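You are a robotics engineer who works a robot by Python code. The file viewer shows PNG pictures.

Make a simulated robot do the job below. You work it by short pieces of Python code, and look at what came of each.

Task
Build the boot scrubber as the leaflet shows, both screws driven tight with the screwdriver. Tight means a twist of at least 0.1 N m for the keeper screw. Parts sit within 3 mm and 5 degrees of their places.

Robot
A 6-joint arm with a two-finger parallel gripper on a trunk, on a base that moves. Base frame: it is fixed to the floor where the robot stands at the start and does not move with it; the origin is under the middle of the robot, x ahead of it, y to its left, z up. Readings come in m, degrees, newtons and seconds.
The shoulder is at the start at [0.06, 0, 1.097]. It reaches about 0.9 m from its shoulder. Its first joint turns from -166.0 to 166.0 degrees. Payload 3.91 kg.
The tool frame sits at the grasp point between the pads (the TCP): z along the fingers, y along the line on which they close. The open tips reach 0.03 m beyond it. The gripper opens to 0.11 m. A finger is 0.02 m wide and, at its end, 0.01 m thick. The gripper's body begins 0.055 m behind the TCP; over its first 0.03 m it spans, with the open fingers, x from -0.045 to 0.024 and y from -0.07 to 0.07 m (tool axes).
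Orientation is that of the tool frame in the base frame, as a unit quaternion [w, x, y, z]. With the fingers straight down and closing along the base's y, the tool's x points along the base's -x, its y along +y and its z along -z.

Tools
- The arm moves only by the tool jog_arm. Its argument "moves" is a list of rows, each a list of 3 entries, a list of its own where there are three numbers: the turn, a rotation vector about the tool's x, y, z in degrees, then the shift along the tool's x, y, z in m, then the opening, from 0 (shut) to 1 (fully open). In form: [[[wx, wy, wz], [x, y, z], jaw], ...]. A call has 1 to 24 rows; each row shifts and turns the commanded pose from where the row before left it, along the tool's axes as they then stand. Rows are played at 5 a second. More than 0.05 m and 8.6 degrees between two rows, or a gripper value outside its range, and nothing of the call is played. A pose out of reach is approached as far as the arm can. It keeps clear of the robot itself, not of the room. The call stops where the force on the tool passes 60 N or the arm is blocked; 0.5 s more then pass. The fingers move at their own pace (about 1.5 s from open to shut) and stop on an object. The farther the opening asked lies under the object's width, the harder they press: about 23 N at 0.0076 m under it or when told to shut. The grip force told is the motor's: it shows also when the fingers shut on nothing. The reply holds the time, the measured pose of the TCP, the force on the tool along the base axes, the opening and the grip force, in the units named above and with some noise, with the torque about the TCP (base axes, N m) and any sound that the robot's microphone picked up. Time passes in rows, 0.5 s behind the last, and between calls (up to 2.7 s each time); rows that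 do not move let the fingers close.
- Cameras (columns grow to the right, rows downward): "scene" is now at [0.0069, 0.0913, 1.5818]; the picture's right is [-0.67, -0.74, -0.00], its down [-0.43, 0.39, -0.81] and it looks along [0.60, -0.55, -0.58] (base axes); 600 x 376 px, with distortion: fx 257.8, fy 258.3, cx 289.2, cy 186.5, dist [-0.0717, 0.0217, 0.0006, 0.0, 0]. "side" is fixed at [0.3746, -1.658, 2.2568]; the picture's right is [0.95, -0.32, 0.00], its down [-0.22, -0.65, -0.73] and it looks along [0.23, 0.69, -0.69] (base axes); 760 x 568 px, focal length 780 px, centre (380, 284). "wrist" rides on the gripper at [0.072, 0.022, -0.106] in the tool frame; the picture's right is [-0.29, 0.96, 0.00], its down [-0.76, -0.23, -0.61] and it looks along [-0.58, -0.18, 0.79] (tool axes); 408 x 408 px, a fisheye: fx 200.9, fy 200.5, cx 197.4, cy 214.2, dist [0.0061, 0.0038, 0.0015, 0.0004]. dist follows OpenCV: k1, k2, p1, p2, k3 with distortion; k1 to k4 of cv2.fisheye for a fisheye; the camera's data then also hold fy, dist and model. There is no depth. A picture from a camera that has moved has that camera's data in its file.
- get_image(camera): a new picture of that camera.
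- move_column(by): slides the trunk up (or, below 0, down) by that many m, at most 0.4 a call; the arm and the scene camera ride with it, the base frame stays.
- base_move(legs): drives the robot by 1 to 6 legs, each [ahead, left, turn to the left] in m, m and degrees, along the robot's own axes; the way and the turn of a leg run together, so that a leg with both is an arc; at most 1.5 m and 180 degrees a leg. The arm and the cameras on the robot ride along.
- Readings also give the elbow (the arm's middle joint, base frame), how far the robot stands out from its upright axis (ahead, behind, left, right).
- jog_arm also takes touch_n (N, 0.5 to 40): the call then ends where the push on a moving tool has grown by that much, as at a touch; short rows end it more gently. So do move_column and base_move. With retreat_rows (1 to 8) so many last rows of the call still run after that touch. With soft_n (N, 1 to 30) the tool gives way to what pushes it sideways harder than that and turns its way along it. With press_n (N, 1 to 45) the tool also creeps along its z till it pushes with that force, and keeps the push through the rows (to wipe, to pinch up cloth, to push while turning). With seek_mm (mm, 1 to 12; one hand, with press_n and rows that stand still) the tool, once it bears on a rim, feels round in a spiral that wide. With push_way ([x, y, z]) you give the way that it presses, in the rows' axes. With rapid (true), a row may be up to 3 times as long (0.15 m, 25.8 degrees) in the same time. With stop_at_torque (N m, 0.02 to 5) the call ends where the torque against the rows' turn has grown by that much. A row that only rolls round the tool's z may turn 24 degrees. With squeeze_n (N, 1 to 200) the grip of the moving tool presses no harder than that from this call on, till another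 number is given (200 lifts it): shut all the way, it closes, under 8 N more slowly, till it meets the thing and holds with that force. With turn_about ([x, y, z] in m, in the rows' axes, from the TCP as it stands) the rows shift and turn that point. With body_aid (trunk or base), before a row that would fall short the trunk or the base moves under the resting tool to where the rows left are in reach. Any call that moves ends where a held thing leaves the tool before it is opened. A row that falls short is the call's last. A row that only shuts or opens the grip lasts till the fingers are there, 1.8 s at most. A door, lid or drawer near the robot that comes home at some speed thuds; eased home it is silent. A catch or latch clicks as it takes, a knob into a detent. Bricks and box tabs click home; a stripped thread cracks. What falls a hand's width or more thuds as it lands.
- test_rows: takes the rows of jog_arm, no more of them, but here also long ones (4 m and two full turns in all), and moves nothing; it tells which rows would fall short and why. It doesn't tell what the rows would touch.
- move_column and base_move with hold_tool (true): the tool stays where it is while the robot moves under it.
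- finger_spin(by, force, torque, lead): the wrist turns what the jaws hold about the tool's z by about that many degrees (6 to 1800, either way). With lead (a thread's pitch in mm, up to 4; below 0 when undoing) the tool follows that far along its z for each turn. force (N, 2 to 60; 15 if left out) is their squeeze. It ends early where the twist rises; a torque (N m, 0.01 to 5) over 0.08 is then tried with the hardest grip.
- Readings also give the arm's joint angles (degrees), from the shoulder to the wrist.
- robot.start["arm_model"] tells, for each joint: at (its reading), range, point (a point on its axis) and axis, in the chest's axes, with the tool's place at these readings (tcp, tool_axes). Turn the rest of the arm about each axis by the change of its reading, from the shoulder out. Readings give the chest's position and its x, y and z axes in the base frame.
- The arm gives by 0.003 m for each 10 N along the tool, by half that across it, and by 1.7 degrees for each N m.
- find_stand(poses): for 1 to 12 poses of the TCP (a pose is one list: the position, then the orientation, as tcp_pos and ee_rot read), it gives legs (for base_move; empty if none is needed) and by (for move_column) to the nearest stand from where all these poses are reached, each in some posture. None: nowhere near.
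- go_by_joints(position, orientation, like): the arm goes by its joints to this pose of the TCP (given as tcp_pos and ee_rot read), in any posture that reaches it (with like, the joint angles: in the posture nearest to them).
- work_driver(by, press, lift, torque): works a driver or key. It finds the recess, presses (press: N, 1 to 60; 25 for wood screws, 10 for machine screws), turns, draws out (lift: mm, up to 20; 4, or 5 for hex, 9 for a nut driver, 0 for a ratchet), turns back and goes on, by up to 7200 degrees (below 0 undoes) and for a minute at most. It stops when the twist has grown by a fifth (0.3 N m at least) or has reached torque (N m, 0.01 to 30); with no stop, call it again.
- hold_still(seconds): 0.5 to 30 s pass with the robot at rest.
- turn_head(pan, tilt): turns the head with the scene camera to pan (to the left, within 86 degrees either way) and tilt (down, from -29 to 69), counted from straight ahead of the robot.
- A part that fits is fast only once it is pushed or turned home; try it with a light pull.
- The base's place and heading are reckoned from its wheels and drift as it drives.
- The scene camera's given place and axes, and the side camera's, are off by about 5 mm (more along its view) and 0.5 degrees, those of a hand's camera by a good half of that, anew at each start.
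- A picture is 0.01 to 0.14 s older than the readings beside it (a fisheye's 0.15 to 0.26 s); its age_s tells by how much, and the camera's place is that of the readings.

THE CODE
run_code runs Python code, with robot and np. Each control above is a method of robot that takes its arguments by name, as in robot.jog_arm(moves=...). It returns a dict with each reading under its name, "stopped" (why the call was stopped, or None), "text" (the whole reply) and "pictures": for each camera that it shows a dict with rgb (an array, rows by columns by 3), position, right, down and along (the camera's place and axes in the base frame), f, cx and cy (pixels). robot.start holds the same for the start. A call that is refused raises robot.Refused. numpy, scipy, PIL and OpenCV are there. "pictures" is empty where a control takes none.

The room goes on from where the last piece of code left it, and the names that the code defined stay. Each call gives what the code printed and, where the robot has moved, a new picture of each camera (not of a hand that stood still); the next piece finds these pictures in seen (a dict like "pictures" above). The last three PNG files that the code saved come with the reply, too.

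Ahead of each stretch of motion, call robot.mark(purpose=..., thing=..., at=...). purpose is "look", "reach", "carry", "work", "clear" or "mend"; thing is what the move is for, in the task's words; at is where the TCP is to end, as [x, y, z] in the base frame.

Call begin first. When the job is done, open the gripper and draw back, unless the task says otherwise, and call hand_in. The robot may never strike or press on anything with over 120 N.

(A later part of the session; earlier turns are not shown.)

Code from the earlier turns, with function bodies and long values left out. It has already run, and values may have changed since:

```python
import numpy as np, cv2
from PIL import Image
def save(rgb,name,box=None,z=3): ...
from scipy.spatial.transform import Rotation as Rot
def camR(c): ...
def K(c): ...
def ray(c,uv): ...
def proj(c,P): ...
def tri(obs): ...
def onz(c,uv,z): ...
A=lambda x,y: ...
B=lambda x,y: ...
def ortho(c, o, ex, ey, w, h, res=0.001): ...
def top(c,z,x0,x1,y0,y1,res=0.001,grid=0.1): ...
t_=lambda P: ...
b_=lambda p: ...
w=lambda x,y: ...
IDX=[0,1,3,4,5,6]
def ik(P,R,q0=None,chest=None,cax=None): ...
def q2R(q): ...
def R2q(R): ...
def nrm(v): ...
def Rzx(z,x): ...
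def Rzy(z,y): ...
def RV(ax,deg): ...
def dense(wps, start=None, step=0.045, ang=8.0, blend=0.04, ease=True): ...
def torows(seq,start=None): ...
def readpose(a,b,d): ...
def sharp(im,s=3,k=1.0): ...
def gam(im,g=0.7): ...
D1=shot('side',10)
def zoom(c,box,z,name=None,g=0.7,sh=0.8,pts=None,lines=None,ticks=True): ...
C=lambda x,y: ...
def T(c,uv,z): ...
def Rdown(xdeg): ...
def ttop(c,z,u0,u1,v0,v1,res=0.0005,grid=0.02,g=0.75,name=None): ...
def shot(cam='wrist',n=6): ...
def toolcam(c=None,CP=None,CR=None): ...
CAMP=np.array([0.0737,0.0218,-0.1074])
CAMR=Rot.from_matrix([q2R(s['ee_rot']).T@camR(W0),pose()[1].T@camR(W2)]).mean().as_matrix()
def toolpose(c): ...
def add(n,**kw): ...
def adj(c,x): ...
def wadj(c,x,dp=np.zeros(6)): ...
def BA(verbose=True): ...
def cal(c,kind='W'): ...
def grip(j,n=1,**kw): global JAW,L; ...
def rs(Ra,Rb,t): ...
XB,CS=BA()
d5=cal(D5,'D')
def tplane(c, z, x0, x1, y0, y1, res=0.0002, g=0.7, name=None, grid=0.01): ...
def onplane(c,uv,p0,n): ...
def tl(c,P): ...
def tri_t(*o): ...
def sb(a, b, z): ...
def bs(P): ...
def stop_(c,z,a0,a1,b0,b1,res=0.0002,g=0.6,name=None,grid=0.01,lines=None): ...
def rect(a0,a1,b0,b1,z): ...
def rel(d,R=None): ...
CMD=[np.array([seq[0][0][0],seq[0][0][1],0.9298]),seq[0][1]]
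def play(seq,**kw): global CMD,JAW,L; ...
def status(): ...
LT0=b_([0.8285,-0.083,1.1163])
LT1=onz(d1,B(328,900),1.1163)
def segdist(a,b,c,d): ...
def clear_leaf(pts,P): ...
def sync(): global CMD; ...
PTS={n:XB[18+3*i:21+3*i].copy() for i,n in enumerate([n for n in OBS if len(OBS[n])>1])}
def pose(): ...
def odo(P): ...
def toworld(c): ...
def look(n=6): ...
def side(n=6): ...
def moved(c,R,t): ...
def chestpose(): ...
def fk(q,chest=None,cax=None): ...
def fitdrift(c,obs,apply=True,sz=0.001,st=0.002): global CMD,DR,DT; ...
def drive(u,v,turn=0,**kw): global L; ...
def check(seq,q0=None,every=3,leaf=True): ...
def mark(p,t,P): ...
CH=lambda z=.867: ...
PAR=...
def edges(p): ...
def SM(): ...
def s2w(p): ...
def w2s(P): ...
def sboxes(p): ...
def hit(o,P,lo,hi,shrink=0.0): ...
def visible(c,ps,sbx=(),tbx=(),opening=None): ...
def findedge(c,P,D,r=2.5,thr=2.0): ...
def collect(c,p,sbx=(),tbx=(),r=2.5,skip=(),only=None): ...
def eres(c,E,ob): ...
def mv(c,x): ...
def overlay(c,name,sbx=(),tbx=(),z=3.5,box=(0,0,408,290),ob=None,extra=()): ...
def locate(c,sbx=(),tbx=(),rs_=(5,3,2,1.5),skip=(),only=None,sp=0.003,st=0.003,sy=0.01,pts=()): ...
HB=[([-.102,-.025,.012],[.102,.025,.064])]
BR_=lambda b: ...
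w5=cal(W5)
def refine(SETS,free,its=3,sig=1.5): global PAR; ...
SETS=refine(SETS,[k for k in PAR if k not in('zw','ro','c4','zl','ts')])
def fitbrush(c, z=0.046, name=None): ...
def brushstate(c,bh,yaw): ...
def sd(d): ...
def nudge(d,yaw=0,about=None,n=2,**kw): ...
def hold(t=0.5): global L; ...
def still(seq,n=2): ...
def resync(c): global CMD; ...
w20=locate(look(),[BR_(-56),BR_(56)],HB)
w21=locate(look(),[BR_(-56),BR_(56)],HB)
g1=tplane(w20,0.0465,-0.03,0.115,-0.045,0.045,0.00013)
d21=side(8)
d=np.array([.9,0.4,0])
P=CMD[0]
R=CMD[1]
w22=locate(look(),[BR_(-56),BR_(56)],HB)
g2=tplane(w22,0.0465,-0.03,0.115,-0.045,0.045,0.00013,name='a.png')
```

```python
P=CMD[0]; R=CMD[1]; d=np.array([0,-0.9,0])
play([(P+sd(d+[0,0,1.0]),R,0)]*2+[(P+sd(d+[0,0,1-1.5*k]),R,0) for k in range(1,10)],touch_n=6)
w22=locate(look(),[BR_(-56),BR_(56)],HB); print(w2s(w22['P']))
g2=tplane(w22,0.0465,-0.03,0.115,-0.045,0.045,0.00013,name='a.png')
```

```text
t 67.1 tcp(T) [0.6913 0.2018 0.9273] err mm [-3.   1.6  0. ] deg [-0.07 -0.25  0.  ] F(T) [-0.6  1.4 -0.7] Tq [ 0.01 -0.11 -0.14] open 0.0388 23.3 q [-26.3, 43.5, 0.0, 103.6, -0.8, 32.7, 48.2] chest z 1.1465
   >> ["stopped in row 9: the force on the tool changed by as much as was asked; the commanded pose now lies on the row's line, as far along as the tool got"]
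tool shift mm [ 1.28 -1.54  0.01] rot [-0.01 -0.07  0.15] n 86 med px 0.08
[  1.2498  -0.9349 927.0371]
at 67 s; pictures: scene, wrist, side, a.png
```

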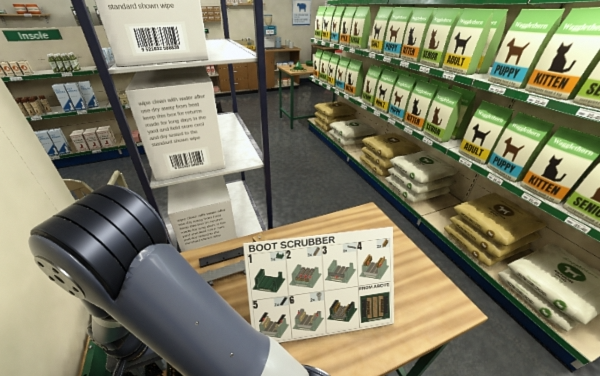

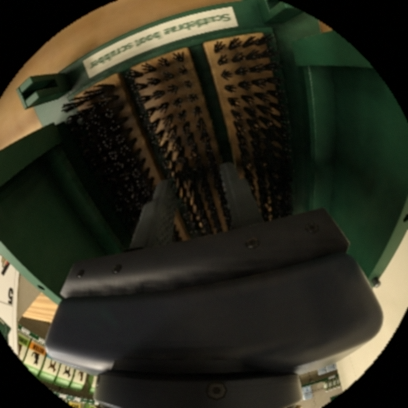

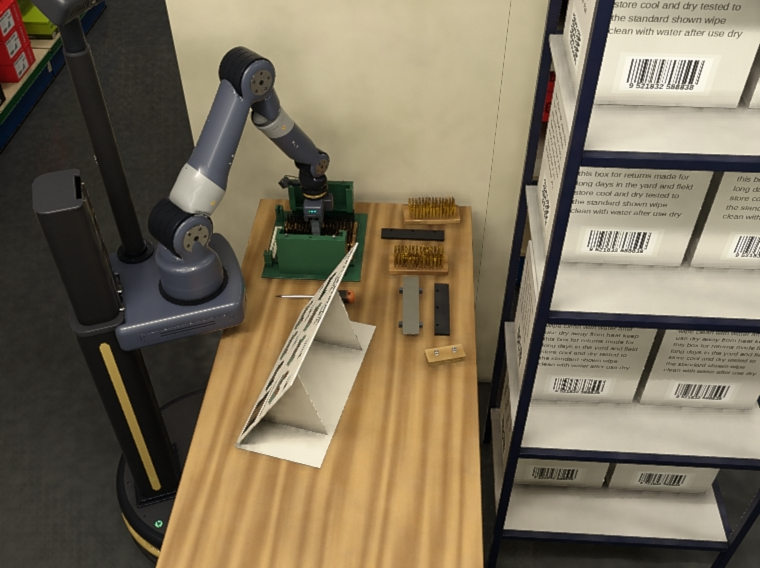

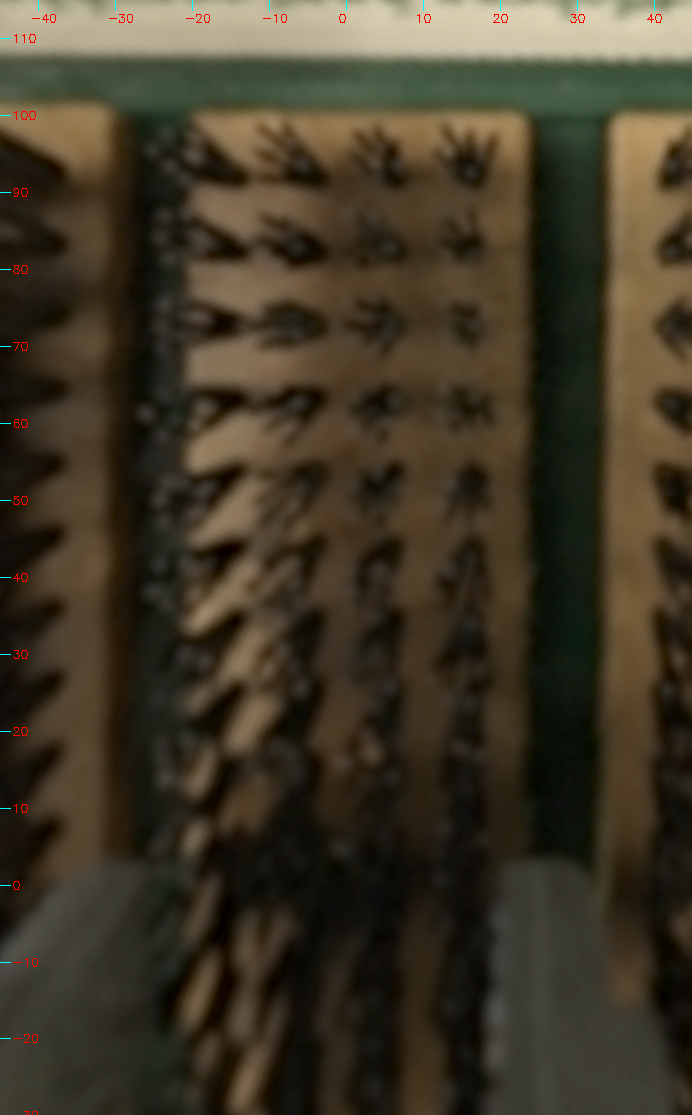

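```python
mark("clear","floor brush",CMD[0]+[0,0,0.12])
play([(CMD[0],CMD[1],0.046/0.11)]*3)
w23=locate(look(),[BR_(-56),BR_(56),BR_(0)],()); 
f=stop_(w23,0.878,-0.14,0.09,-0.11,0.11,0.0002,name='a.png',lines=CH(.878))
print('body corners in tool frame'); 
tc=toolcam(CP=CAMP+XB[:3],CR=Rot.from_rotvec(XB[3:6]).as_matrix()@CAMR)
for uv in [(1130,728),(1216,850),(1213,878),(262,914),(213,1025)]:
    print(uv,onplane(tc,np.array(uv)/3.5,np.array([.024,0,0]),np.array([1.,0,0])),onplane(tc,np.array(uv)/3.5,np.array([0,0,-.055]),np.array([0,0,1.])))
```

```text
t 68.0 tcp(T) [0.692  0.2009 0.927 ] err mm [-2.3  0.7 -0.3] deg [-0.18 -0.27  0.  ] F(T) [ 0.7 -0.5  0.5] Tq [-0.01  0.03  0.01] open 0.0456 0.0 q [-26.3, 43.5, 0.0, 103.7, -0.8, 32.7, 48.2] chest z 1.1465
   mean F(T) [-0.07  0.36 -0.07]
tool shift mm [ 1.23 -1.76 -0.11] rot [-0.   -0.05  0.14] n 85 med px 0.09
body corners in tool frame
(1130, 728) [ 0.024   0.0545 -0.0575] [ 0.0216  0.0561 -0.055 ]
(1216, 850) [ 0.024   0.0544 -0.0753] [-0.0053  0.0745 -0.055 ]
(1213, 878) [ 0.024   0.0526 -0.0779] [-0.012   0.0758 -0.055 ]
(262, 914) [ 0.024  -0.0531 -0.0568] [ 0.0223 -0.0558 -0.055 ]
(213, 1025) [ 0.024  -0.0527 -0.075 ] [-0.0047 -0.0974 -0.055 ]
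at 68 s; pictures: scene, wrist, side, a.png
```

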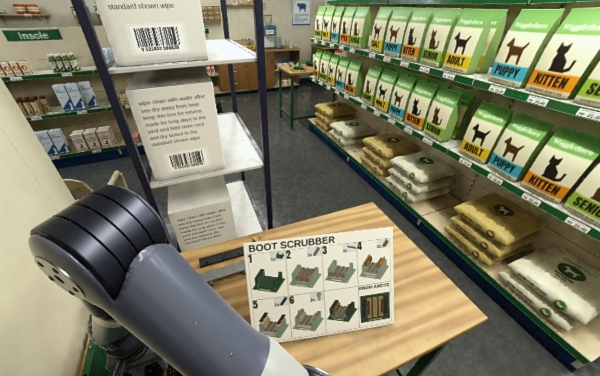

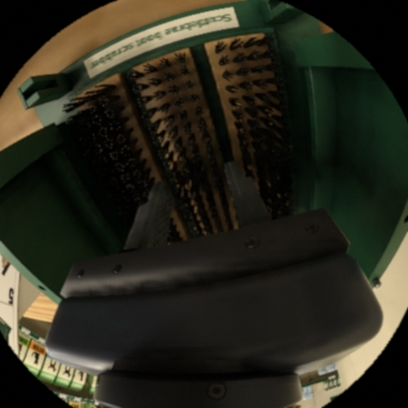

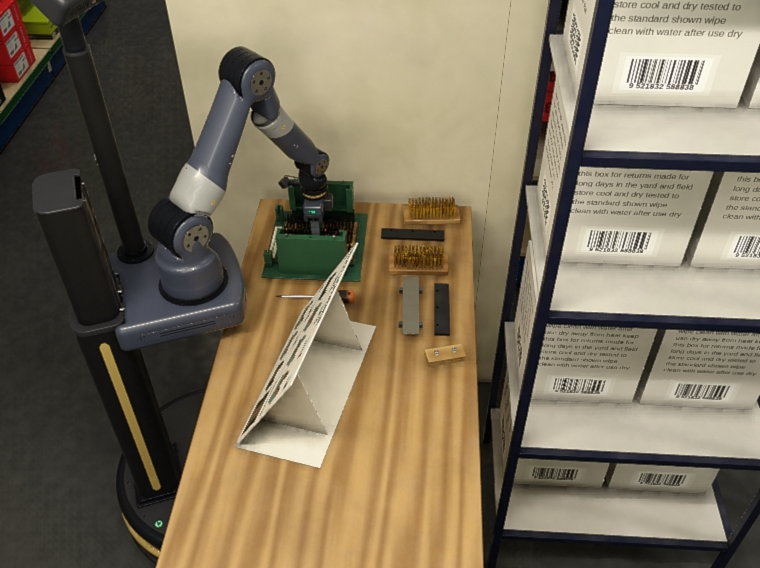

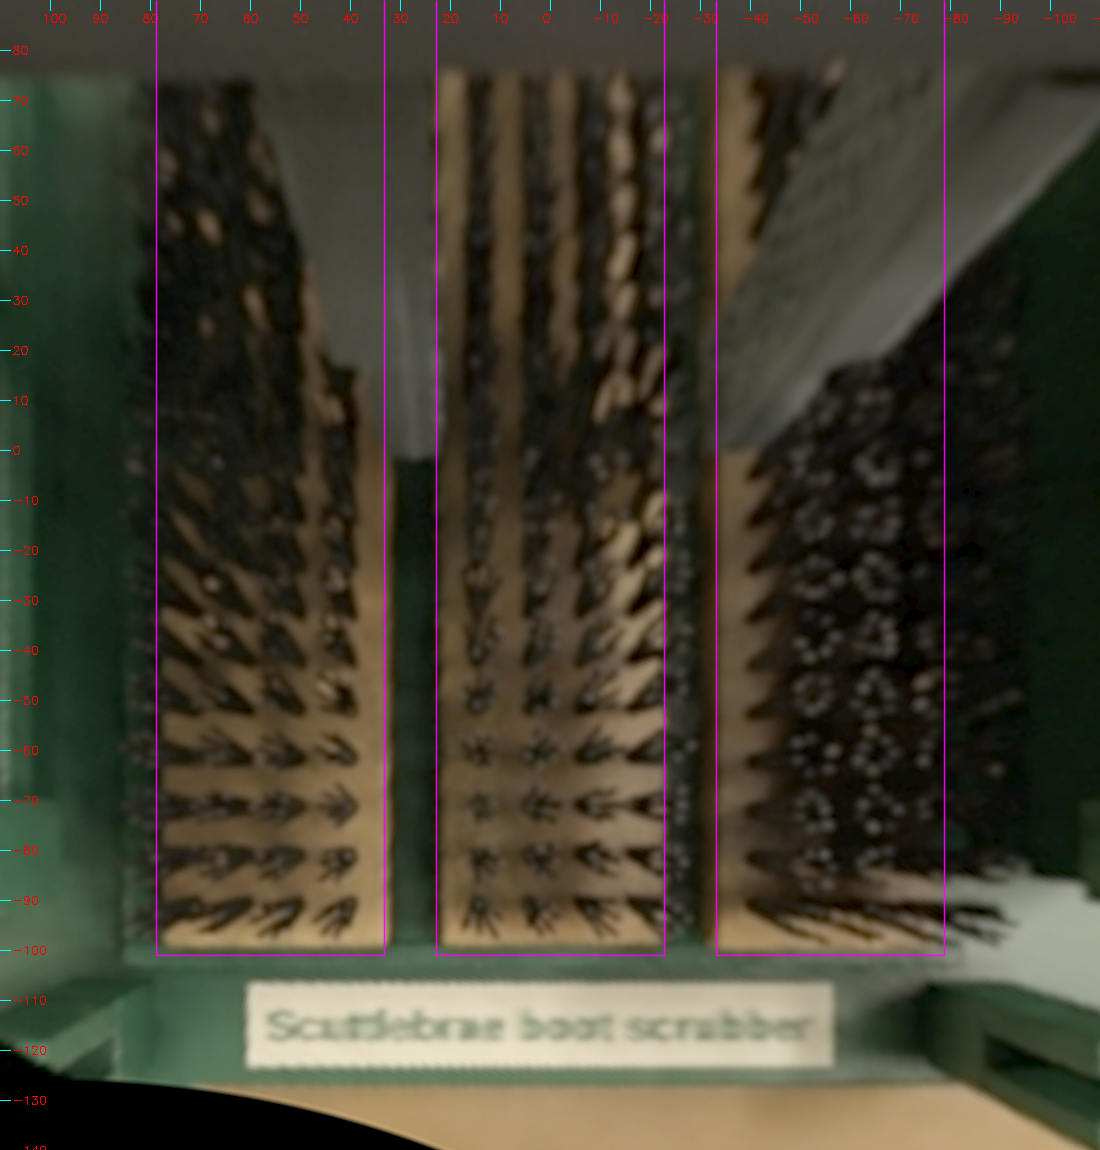

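```python
CMD=[CMD[0]+b_([-.0015,0.0005,0]),CMD[1]]
R0=CMD[1];P0=CMD[0]; Rg=Rdown(91.5); Pg=b_([0.9505,-0.029,0.93])
seq=dense([(P0+[0,0,0.12],R0,0.046/.11,0.04),(b_([0.945,0.02,1.03]),Rdown(100),0.55,0.08),(Pg,Rg,0.55)])
check(seq)
mark("reach","scraper blade",Pg-[0,0,0.04])
play(still(seq,2))
w24=look(); print(t_(w24['P']))
f=ttop(w24,0.867,0.90,1.06,-0.16,0.11,0.0002,name='a.png',grid=0.01)
z24=zoom(w24,(90,20,330,260),5.5,'b.png',g=0.8)
```

```text
0 tcp [0.693 0.201 0.952] q [-26.  40.   0. 104.   0.  36.  47.] e 0.0 elbow [0.573 0.072 1.445] wrist [0.693 0.201 1.157] leaf 0.315
3 tcp [0.719 0.182 1.045] q [-21.  28.   0. 100.   0.  52.  51.] e 0.0 elbow [0.538 0.016 1.481] wrist [0.719 0.182 1.25 ] leaf 0.287
6 tcp [0.793 0.129 1.04 ] q [-9. 32.  0. 94.  0. 53. 62.] e 0.0 elbow [0.576 0.003 1.47 ] wrist [0.793 0.129 1.245] leaf 0.215
9 tcp [0.868 0.075 1.035] q [ 1. 38.  0. 85.  0. 56. 75.] e 0.0 elbow [ 0.62  -0.014  1.451] wrist [0.868 0.075 1.24 ] leaf 0.163
12 tcp [0.933 0.023 1.02 ] q [ 9. 46.  0. 75.  0. 59. 91.] e 0.0 elbow [ 0.665 -0.033  1.422] wrist [0.933 0.023 1.225] leaf 0.149
15 tcp [ 0.95  -0.029  0.93 ] q [15. 56.  0. 74.  0. 50. 94.] e 0.0 elbow [ 0.714 -0.053  1.374] wrist [ 0.951 -0.029  1.135] leaf 0.111
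t 71.9 tcp(T) [ 0.9511 -0.0295  0.9312] err mm [ 0.6 -0.5  1.2] deg [-0.22 -0.13  0.3 ] F(T) [ 0.3  0.3 -0.1] Tq [ 0.02 -0.    0.01] open 0.0598 0.1 q [15.2, 55.9, 0.0, 74.2, -0.2, 49.6, 94.4] chest z 1.1474
   mean F(T) [-0.03 -0.11  0.06]
[ 0.9515 -0.0302  0.9304]
at 72 s; pictures: scene, wrist, side, a.png, b.png
```

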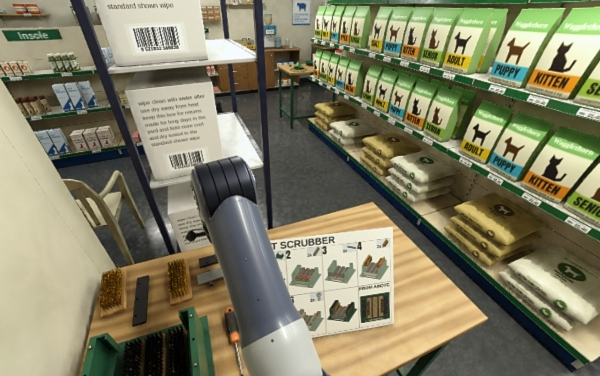

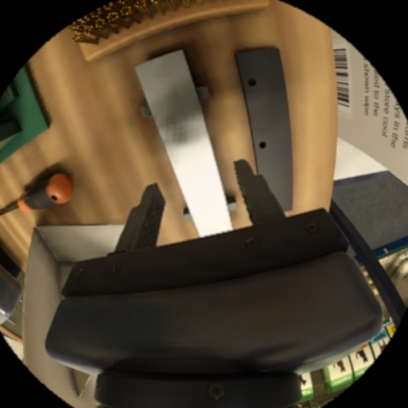

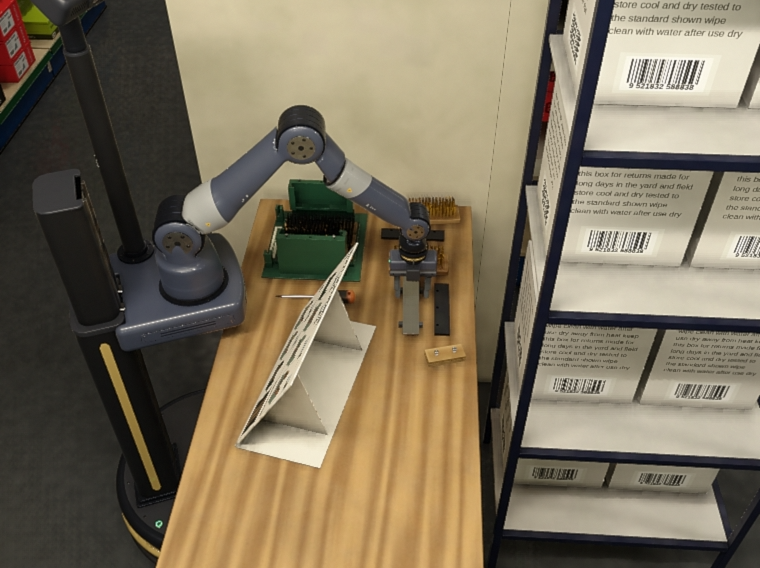

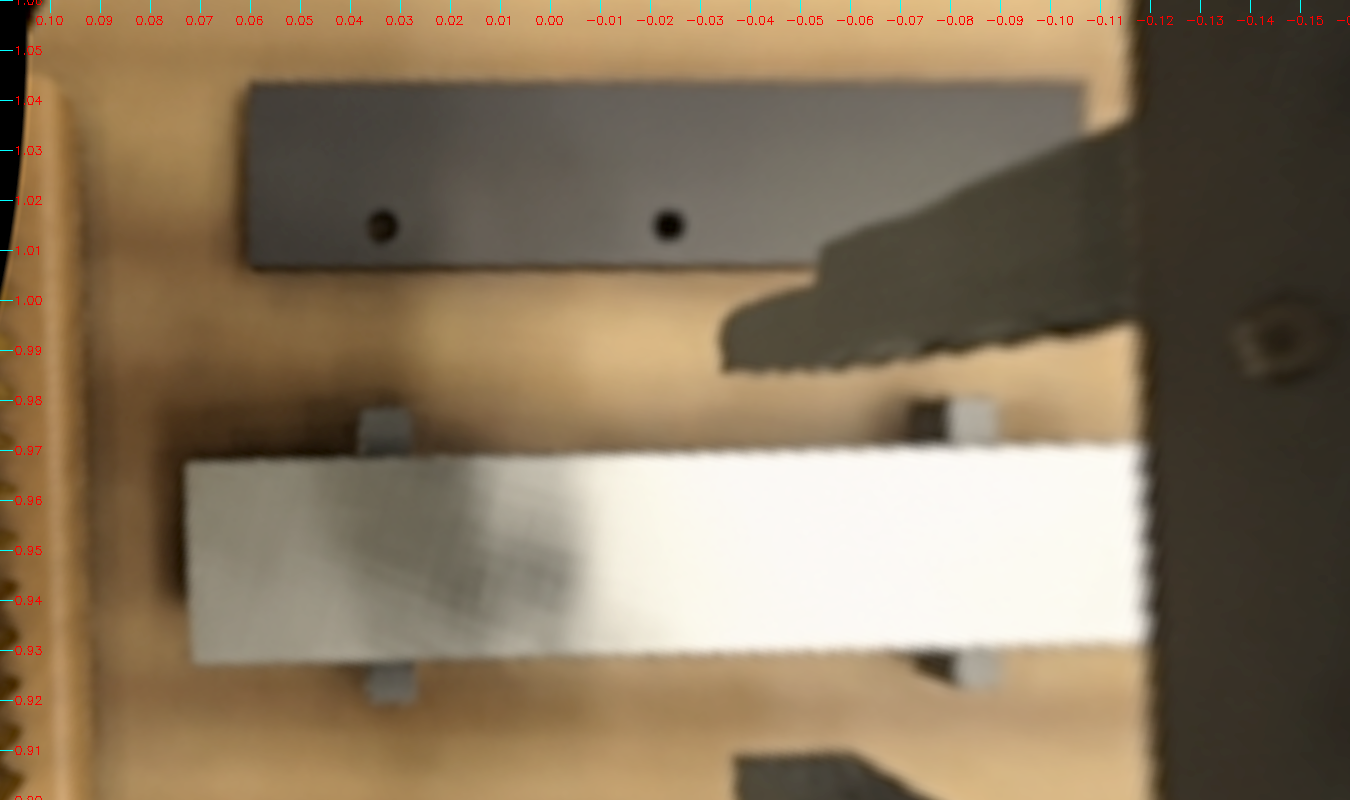

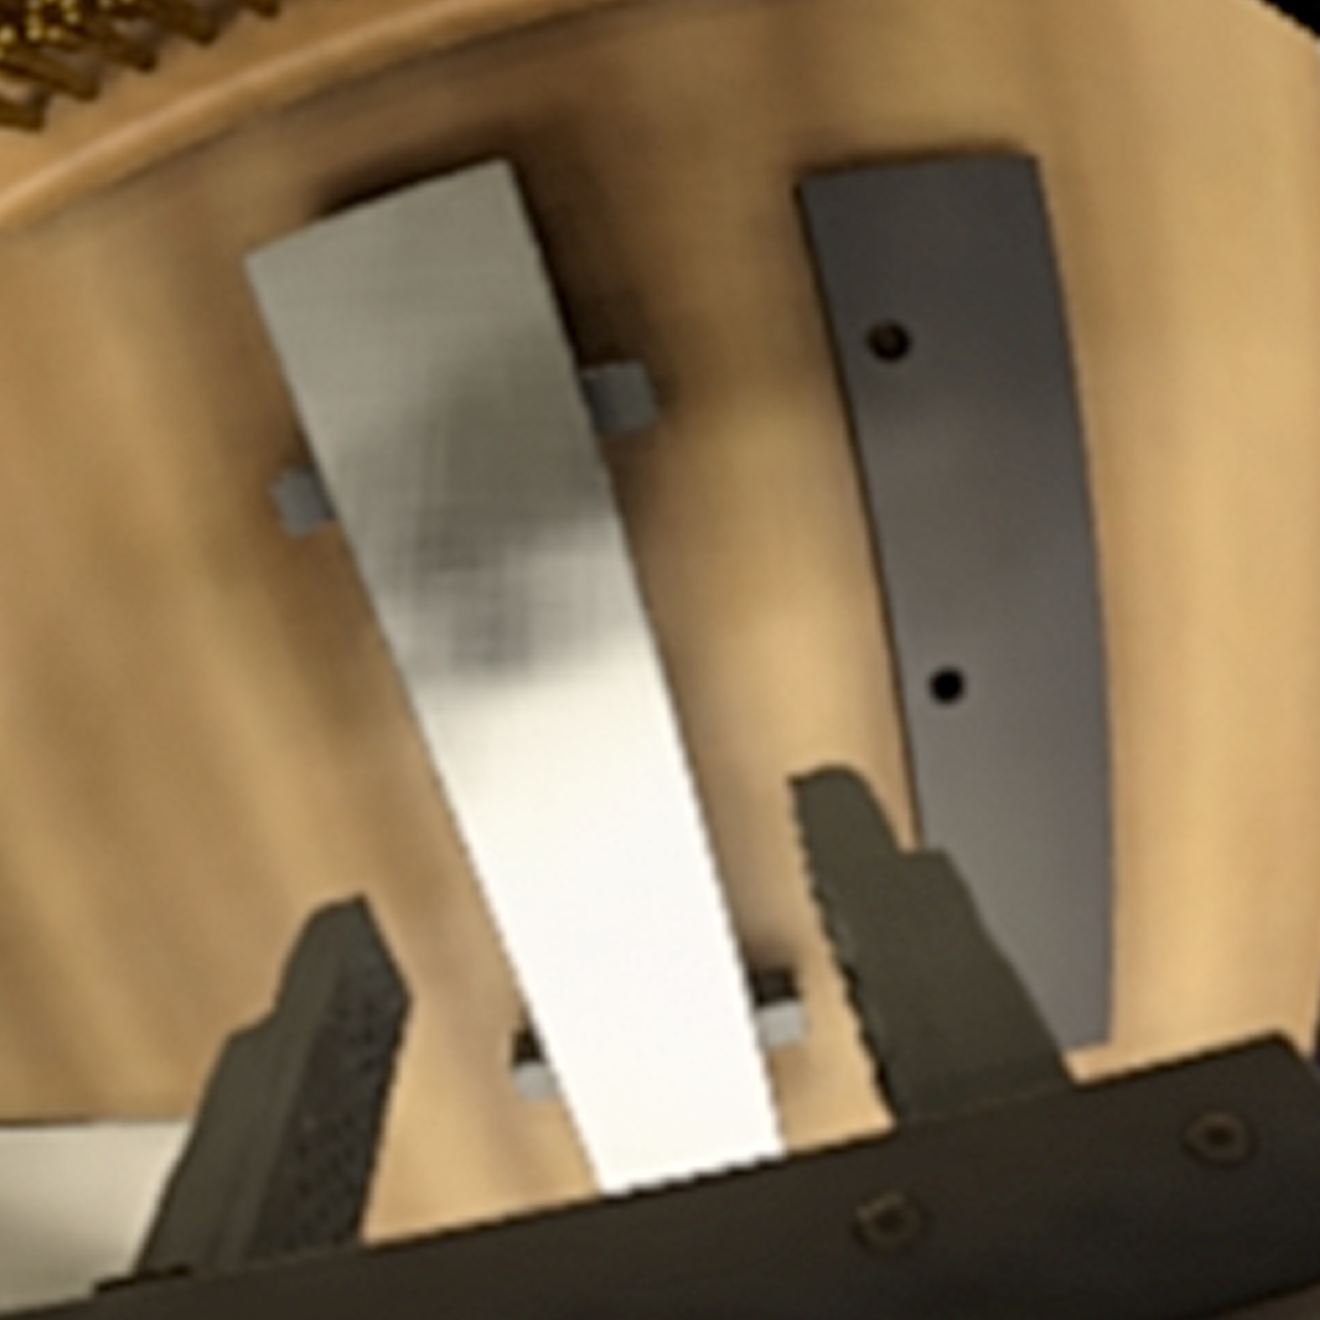

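```python
_cal=cal
def cal(c,kind='W'):
    c=_cal(c,kind)
    if kind=='W': c['P']=c['P']+c['R']@np.array([0,0.0012,0])
    return c
w24['P']=w24['P']+w24['R']@np.array([0,0.0012,0])
resync(w24)
Rg=Rdown(91.1); Pg=b_([0.9497,-0.028,0.889])
SR=SM()[0]
Rb=Rzx(SR[:,0],SR[:,1]); BL=np.array([0,0,0.0235])
Pb=s2w([-119.3,0,945])-Rb@BL
def bladepath(P0,R0):
    return dense([(P0+[0,0,0.09],R0,0,0.04),(b_([0.86,0.14,1.10]),R0,0,0.06),(b_([0.64,0.2,1.09]),rs(R0,Rb,.45),0,0.06),(b_([0.545,0.2,1.01]),rs(R0,Rb,.95),0,0.03),(Pb,Rb,0)],start=(P0,R0))
seq=bladepath(Pg,Rg); check(seq,every=2)
```

```text
0 tcp [ 0.95  -0.028  0.914] q [15. 58.  0. 74.  0. 48. 95.] e 0.0 elbow [ 0.722 -0.052  1.366] wrist [ 0.95  -0.028  1.119] leaf 0.103
2 tcp [ 0.937 -0.005  0.995] q [13. 48.  0. 76.  0. 56. 98.] e 0.0 elbow [ 0.679 -0.044  1.413] wrist [ 0.938 -0.005  1.2  ] leaf 0.134
4 tcp [0.902 0.061 1.043] q [  4.  41.   0.  79.   0.  60. 106.] e 0.0 elbow [ 0.638 -0.019  1.442] wrist [0.902 0.061 1.248] leaf 0.162
6 tcp [0.86  0.126 1.088] q [ -5.  35.   0.  80.   0.  65. 115.] e 0.0 elbow [ 0.598 -0.001  1.462] wrist [0.86  0.126 1.293] leaf 0.211
8 tcp [0.785 0.16  1.097] q [-17.  23.   0.  98. -11.  49. 134.] e 0.0 elbow [ 0.523 -0.01   1.494] wrist [0.737 0.16  1.296] leaf 0.248
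10 tcp [0.699 0.184 1.093] q [-36.  16.   0. 113. -37.  41. 172.] e 6.4 elbow [ 0.469 -0.024  1.506] wrist [0.603 0.182 1.275] leaf 0.296
11 tcp [0.658 0.194 1.086] q [-40.  12.   0. 114. -38.  43. 172.] e 55.4 elbow [ 0.455 -0.04   1.51 ] wrist [0.575 0.181 1.285] leaf 0.309
12 tcp [0.631 0.198 1.076] q [-43.  10.   0. 116. -40.  44. 172.] e 99.5 elbow [ 0.446 -0.053  1.511] wrist [0.558 0.176 1.29 ] leaf 0.314
13 tcp [0.613 0.199 1.066] q [-44.   8.   0. 118. -43.  45. 172.] e 140.1 elbow [ 0.439 -0.065  1.512] wrist [0.546 0.169 1.294] leaf 0.314
14 tcp [0.596 0.2   1.053] q [-46.   5.   0. 119. -47.  46. 172.] e 180.9 elbow [ 0.433 -0.079  1.513] wrist [0.533 0.161 1.298] leaf 0.313
15 tcp [0.579 0.2   1.039] q [-48.   2.   0. 121. -50.  47. 172.] e 221.6 elbow [ 0.426 -0.097  1.512] wrist [0.518 0.15  1.301] leaf 0.312
16 tcp [0.563 0.2   1.025] q [-51.  -1.   0. 124. -54.  48. 172.] e 261.6 elbow [ 0.42  -0.119  1.511] wrist [0.502 0.135 1.304] leaf 0.31
17 tcp [0.552 0.2   1.008] q [-52.  -8.   0. 129. -59.  48. 172.] e 300.1 elbow [ 0.408 -0.162  1.503] wrist [0.487 0.099 1.305] leaf 0.297
18 tcp [0.548 0.201 0.965] q [-33. -37.   0. 152. -66.  26. 172.] e 328.4 elbow [ 0.287 -0.28   1.419] wrist [ 0.46  -0.043  1.251] leaf 0.243
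19 tcp [0.55  0.201 0.945] q [-32. -36.   0. 152. -66.  25. 172.] e 343.0 elbow [ 0.289 -0.274  1.423] wrist [ 0.462 -0.042  1.25 ] leaf 0.243
at 72 s; pictures: none, as the robot has not moved
```

```python
from scipy.interpolate import CubicSpline, PchipInterpolator
def boxpts(lo,hi,n=4):
    g=np.stack(np.meshgrid(*[np.linspace(lo[i],hi[i],n if hi[i]-lo[i]>0.03 else 2) for i in range(3)]),-1).reshape(-1,3); return g
def hand_pts(op):
    h=op/2
    return np.concatenate([boxpts([-.024,-.055,-.075],[.024,.055,-.055]),boxpts([-.026,-.074,-.115],[.026,.074,-.075]),boxpts([-.046,-.02,-.10],[-.02,.02,-.055]),boxpts([.055,0.0,-.14],[.098,.045,-.095]),
      boxpts([-.01,h,-.055],[.01,h+.017,.007]),boxpts([-.01,h,.007],[.01,h+.01,.03]),boxpts([-.01,-h-.017,-.055],[.01,-h,.007]),boxpts([-.01,-h-.01,.007],[.01,-h,.03])])
def dbox(p,lo,hi):
    lo,hi=np.minimum(lo,hi),np.maximum(lo,hi); q=np.maximum(lo-p,p-hi); return np.linalg.norm(np.maximum(q,0),axis=1)+np.minimum(q.max(1),0)
LEAF=np.array([PTS['leaf BL']*(1-a)*(1-b)+PTS['leaf BR']*a*(1-b)+LT0*(1-a)*b+LT1*a*b for a in np.linspace(0,1,25) for b in np.linspace(0,1,18)])
EXTRA=[]
def envd(P,r=0.0):
    ps=w2s(P); t=t_(P); out={}
    out['scr']=min(dbox(ps,np.array(lo,float),np.array(hi,float)).min() for lo,hi in sboxes(PAR)+[([-101,-79,858],[101,79,909]),([-134,-140,850],[124,140,859])]+EXTRA)/1e3-r
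    out['tab']=dbox(t,np.array([.495,-.76,.82]),np.array([1.11,.41,.853])).min()-r
    out['wall']=dbox(t,np.array([.29,.428,0]),np.array([1.6,.55,2.5])).min()-r
    out['leaf']=np.linalg.norm(P[:,None]-LEAF[None],axis=2).min()-r
    ch,ax=chestpose(); q=(P-ch)@ax
    out['chest']=min(dbox(q,np.array([-.15,-.115,-.245]),np.array([.175,.115,-.165])).min(),dbox(q,np.array([-.02,-.08,-.17]),np.array([.14,.08,.06])).min())-r
    return out
def clearance(seq,held=None,q0=None,every=2,show=True):
    q=q0; worst={}
    for i,(p,r,j) in enumerate(seq):
        q,e=ik(p,r,q); _,_,pts=fk(q); op=max(j*.11,0.04 if held is not None else 0)
        ds=[envd(p+hand_pts(op)@r.T),envd(np.linspace(pts[5],p-r[:,2]*.13,4),.052),envd(np.linspace(pts[3],pts[5],8),.045),envd(pts[3][None],.062)]
        d={k:min(x[k] for x in ds) for k in ds[0]}
        if held is not None: d.update({'h_'+k:v for k,v in envd(p+held@r.T).items()})
        if show and (i%every==0 or i==len(seq)-1 or e>2): print(i,t_(p).round(3),q.round(0)[IDX],'e%.0f'%e,{k:int(v*1e3) for k,v in d.items() if v<0.05})
        for k,v in d.items(): worst[k]=min(worst.get(k,1),v)
    print('worst',{k:int(v*1e3) for k,v in worst.items()}); return q
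def jwps(qa,qb,n=8,jaw=None):
    out=[]
    for t in np.linspace(0,1,n+1)[1:]:
        P,R,_=fk(np.array(qa)*(1-t)+np.array(qb)*t); out.append((P,R,jaw,0.03))
    return out
Rb=Rzx(SR[:,0],-SR[:,1]); Pb=s2w([-119.3,0,962])-Rb@BL
qa,_=ik(b_([0.90,0.07,1.06]),Rdown(105)); qb,e=ik(Pb+b_([-.01,0,0.07]),Rb,[-85,70,0,110,-73,90,90]); print(qa,qb,e)
BLP=boxpts([-.1,-.02,.021],[.1,.02,.026],9)
wp=[(Pg+[0,0,0.08],Rg,0,0.04),(b_([0.90,0.07,1.06]),Rdown(105),0,0.04)]+jwps(qa,qb)+[(Pb,Rb,0)]
seq=dense(wp,start=(Pg,Rg)); clearance(seq,BLP); print(len(seq))
```

```text
[ 3.2935 39.5225  0.     78.0165  0.0276 62.4051 92.9759] [-87.4613  57.3479   0.     115.8394 -71.0891  92.2621  83.5981] 2.654463287335556e-13
0 [ 0.95  -0.028  0.913] [15. 58. 74.  0. 48. 95.] e0 {'tab': 29, 'h_tab': 33}
2 [ 0.937 -0.003  0.992] [12. 48. 76.  0. 55. 94.] e0 {}
4 [0.905 0.057 1.045] [ 5. 41. 79.  0. 60. 93.] e0 {}
6 [0.859 0.094 1.038] [-3. 41. 81. -6. 65. 92.] e0 {'h_scr': 49}
8 [0.812 0.116 1.017] [-12.  42.  84. -12.  67.  91.] e0 {'scr': 11, 'h_scr': 10}
10 [0.767 0.13  1.001] [-20.  44.  88. -18.  70.  91.] e0 {'scr': 5, 'h_scr': 0}
12 [0.729 0.137 0.993] [-28.  45.  91. -25.  73.  90.] e0 {'scr': 4, 'h_scr': 0}
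14 [0.697 0.141 0.989] [-36.  47.  94. -31.  75.  89.] e0 {'scr': 7, 'h_scr': 2}
16 [0.669 0.144 0.99 ] [-44.  49.  98. -37.  78.  88.] e0 {'scr': 11, 'h_scr': -1}
18 [0.646 0.149 0.994] [-52.  50. 101. -43.  81.  87.] e0 {'scr': 14, 'h_scr': -1}
20 [0.625 0.156 1.001] [-60.  52. 104. -50.  83.  87.] e0 {'scr': 27, 'h_scr': 0}
22 [0.604 0.166 1.009] [-68.  54. 108. -56.  86.  86.] e0 {'scr': 33, 'h_scr': 9}
24 [0.581 0.179 1.018] [-76.  55. 111. -62.  88.  85.] e0 {'scr': 48, 'h_scr': 23}
26 [0.554 0.194 1.027] [-84.  57. 114. -68.  91.  84.] e0 {'h_scr': 31}
28 [0.547 0.201 0.981] [-86.  67. 112. -72.  90.  89.] e0 {'scr': 44, 'h_scr': 32}
29 [0.55  0.201 0.962] [-86.  70. 110. -73.  90.  91.] e0 {'scr': 25, 'tab': 40, 'h_scr': 29}
worst {'scr': 4, 'tab': 29, 'wall': 78, 'leaf': 58, 'chest': 49, 'h_scr': -2, 'h_tab': 33, 'h_wall': 126, 'h_leaf': 114, 'h_chest': 65}
30
at 72 s; pictures: none, as the robot has not moved
```

```python
mark("reach","scraper blade",Pg)
play(dense([(Pg,Rg,0.47)],step=0.022)+[(Pg,Rg,0.47)]+[(Pg,Rg,0.0)]*4)
w25=look(); print(t_(w25['P']))
g=tplane(w25,0.021,-0.07,0.115,-0.045,0.045,0.00015,name='a.png')
```

```text
t 74.1 tcp(T) [ 0.947  -0.028   0.8889] err mm [-2.7  0.  -0.1] deg [ 0.06 -0.32 -0.29] F(T) [-1.4  0.2  0.5] Tq [0.01 0.03 0.01] open 0.0394 22.9 q [15.2, 60.3, 0.0, 74.4, 0.2, 45.0, 95.1] chest z 1.1474
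   mean F(T) [-0.32  0.41 -0.16]
[ 0.9501 -0.0301  0.8894]
at 74 s; pictures: scene, wrist, side, a.png
```

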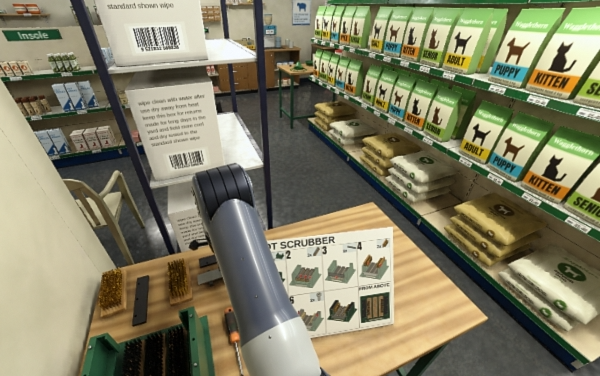

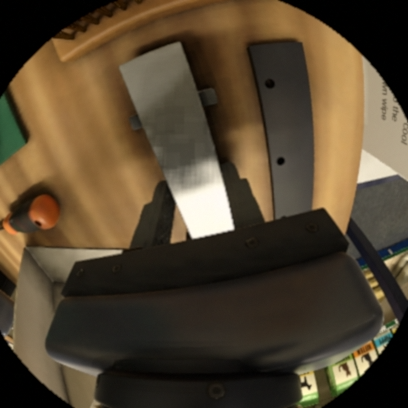

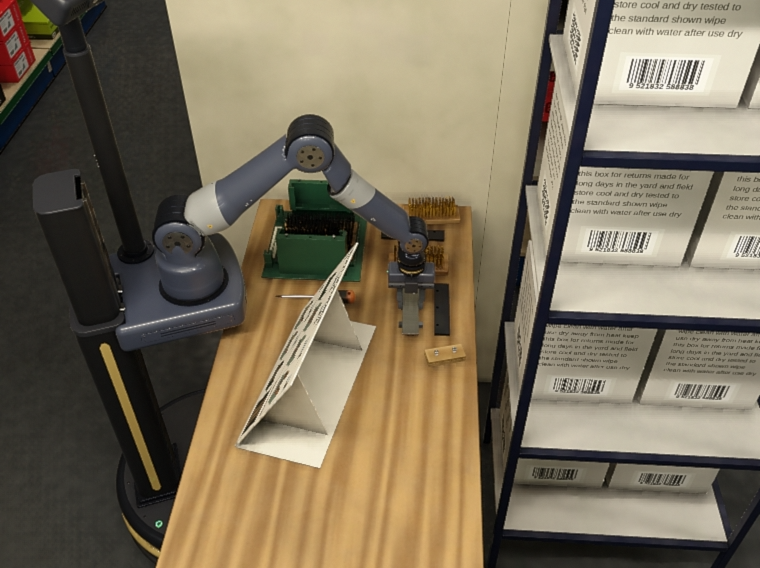

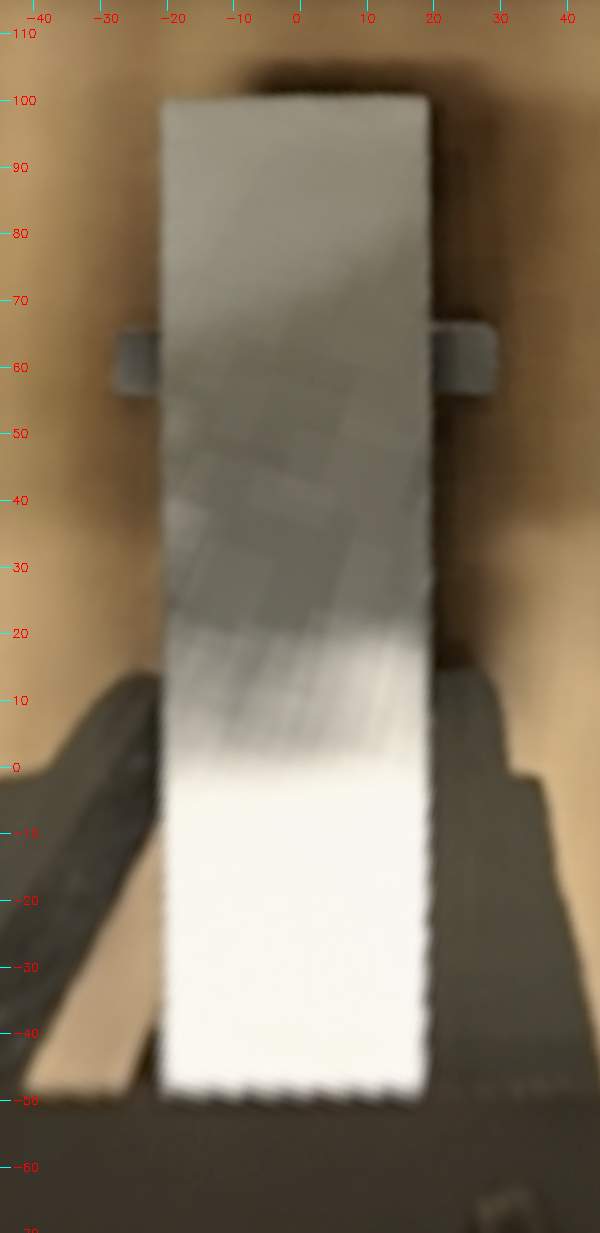

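```python
jw=jwps(qa,qb); jw=[(p+[0,0,0.075*np.sin(np.pi*(i+1)/8)**0.8 if i<7 else 0],r,j,b) for i,(p,r,j,b) in enumerate(jw)]
wp=[(Pg+[0,0,0.08],Rg,0,0.04),(b_([0.90,0.07,1.06]),Rdown(105),0,0.04)]+jw+[(Pb,Rb,0)]
seq=dense(wp); clearance(seq,BLP,every=4)
for k in (0,24): print(robot.test_rows(moves=torows(seq[:24]) if k==0 else torows([seq[i] for i in range(1,len(seq),2)]+[seq[-1]]))['text'])
```

```text
0 [ 0.95  -0.028  0.913] [15. 58. 74.  0. 48. 95.] e0 {'tab': 30, 'h_tab': 34}
4 [0.905 0.057 1.047] [ 5. 41. 79.  0. 61. 93.] e0 {}
8 [0.812 0.116 1.058] [-11.  38.  83. -11.  73.  90.] e0 {}
12 [0.729 0.137 1.059] [-28.  38.  90. -24.  81.  86.] e0 {'scr': 47, 'h_scr': 48}
16 [0.669 0.144 1.063] [-44.  39.  98. -36.  86.  82.] e0 {'h_scr': 29}
20 [0.625 0.156 1.063] [-60.  42. 106. -49.  89.  80.] e0 {'h_scr': 40}
24 [0.581 0.179 1.053] [-76.  49. 113. -62.  91.  81.] e0 {'h_scr': 47}
28 [0.547 0.201 0.981] [-86.  67. 112. -72.  90.  89.] e0 {'scr': 44, 'h_scr': 32}
29 [0.55  0.201 0.962] [-86.  70. 111. -73.  90.  91.] e0 {'scr': 25, 'tab': 40, 'h_scr': 29}
worst {'scr': 25, 'tab': 30, 'wall': 78, 'leaf': 58, 'chest': 50, 'h_scr': 28, 'h_tab': 34, 'h_wall': 126, 'h_leaf': 107, 'h_chest': 74}
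every row is in reach
would fall short: row 15, 16 (row 15: the arm would meet the robot's body; short by 0.046 m and 0.0 degrees; the last pose is in reach with the trunk moved by -0.05 m; with body_aid the robot looks for a place from which the rows are in reach)
at 74 s; pictures: scene, wrist, side
```

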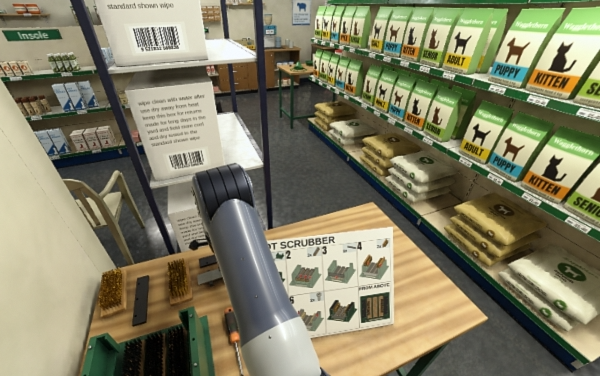

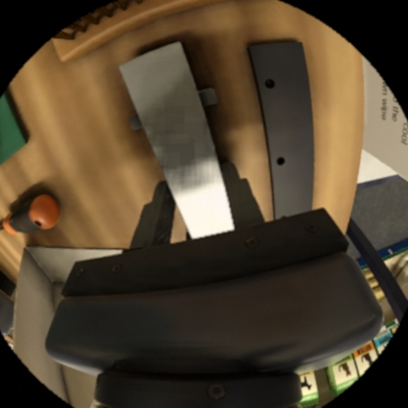

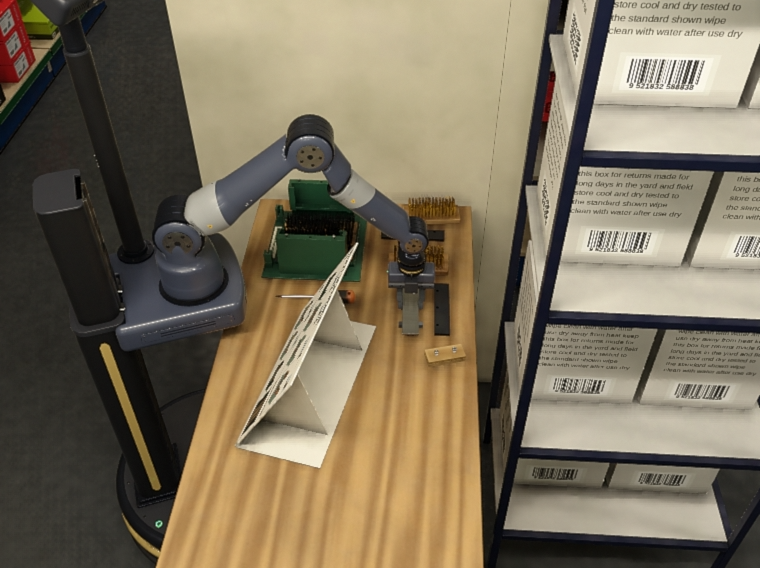

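```python
P,R=w5['P'],w5['R']
zc5=zoom(d5,(255,95,345,205),12,'a.png',g=0.6,lines=[[P+R@np.array(p) for p in [(.055,.022,-.14),(.098,.022,-.14),(.098,.022,-.095),(.055,.022,-.095),(.055,.022,-.14)]],[P+R@np.array(p) for p in [(-.04,0,-.115),(-.04,0,-.205),(.04,0,-.205),(.04,0,-.115)]]])
d1=cal(D1,'D'); zsb=zoom(d1,(378,188,474,282),14,'b.png',g=0.7)
w11b=SETS[3][0]; z11=zoom(w11b,(290,90,408,230),9,'c.png',g=0.7)
```

```text
at 74 s; pictures: a.png, b.png, c.png
```

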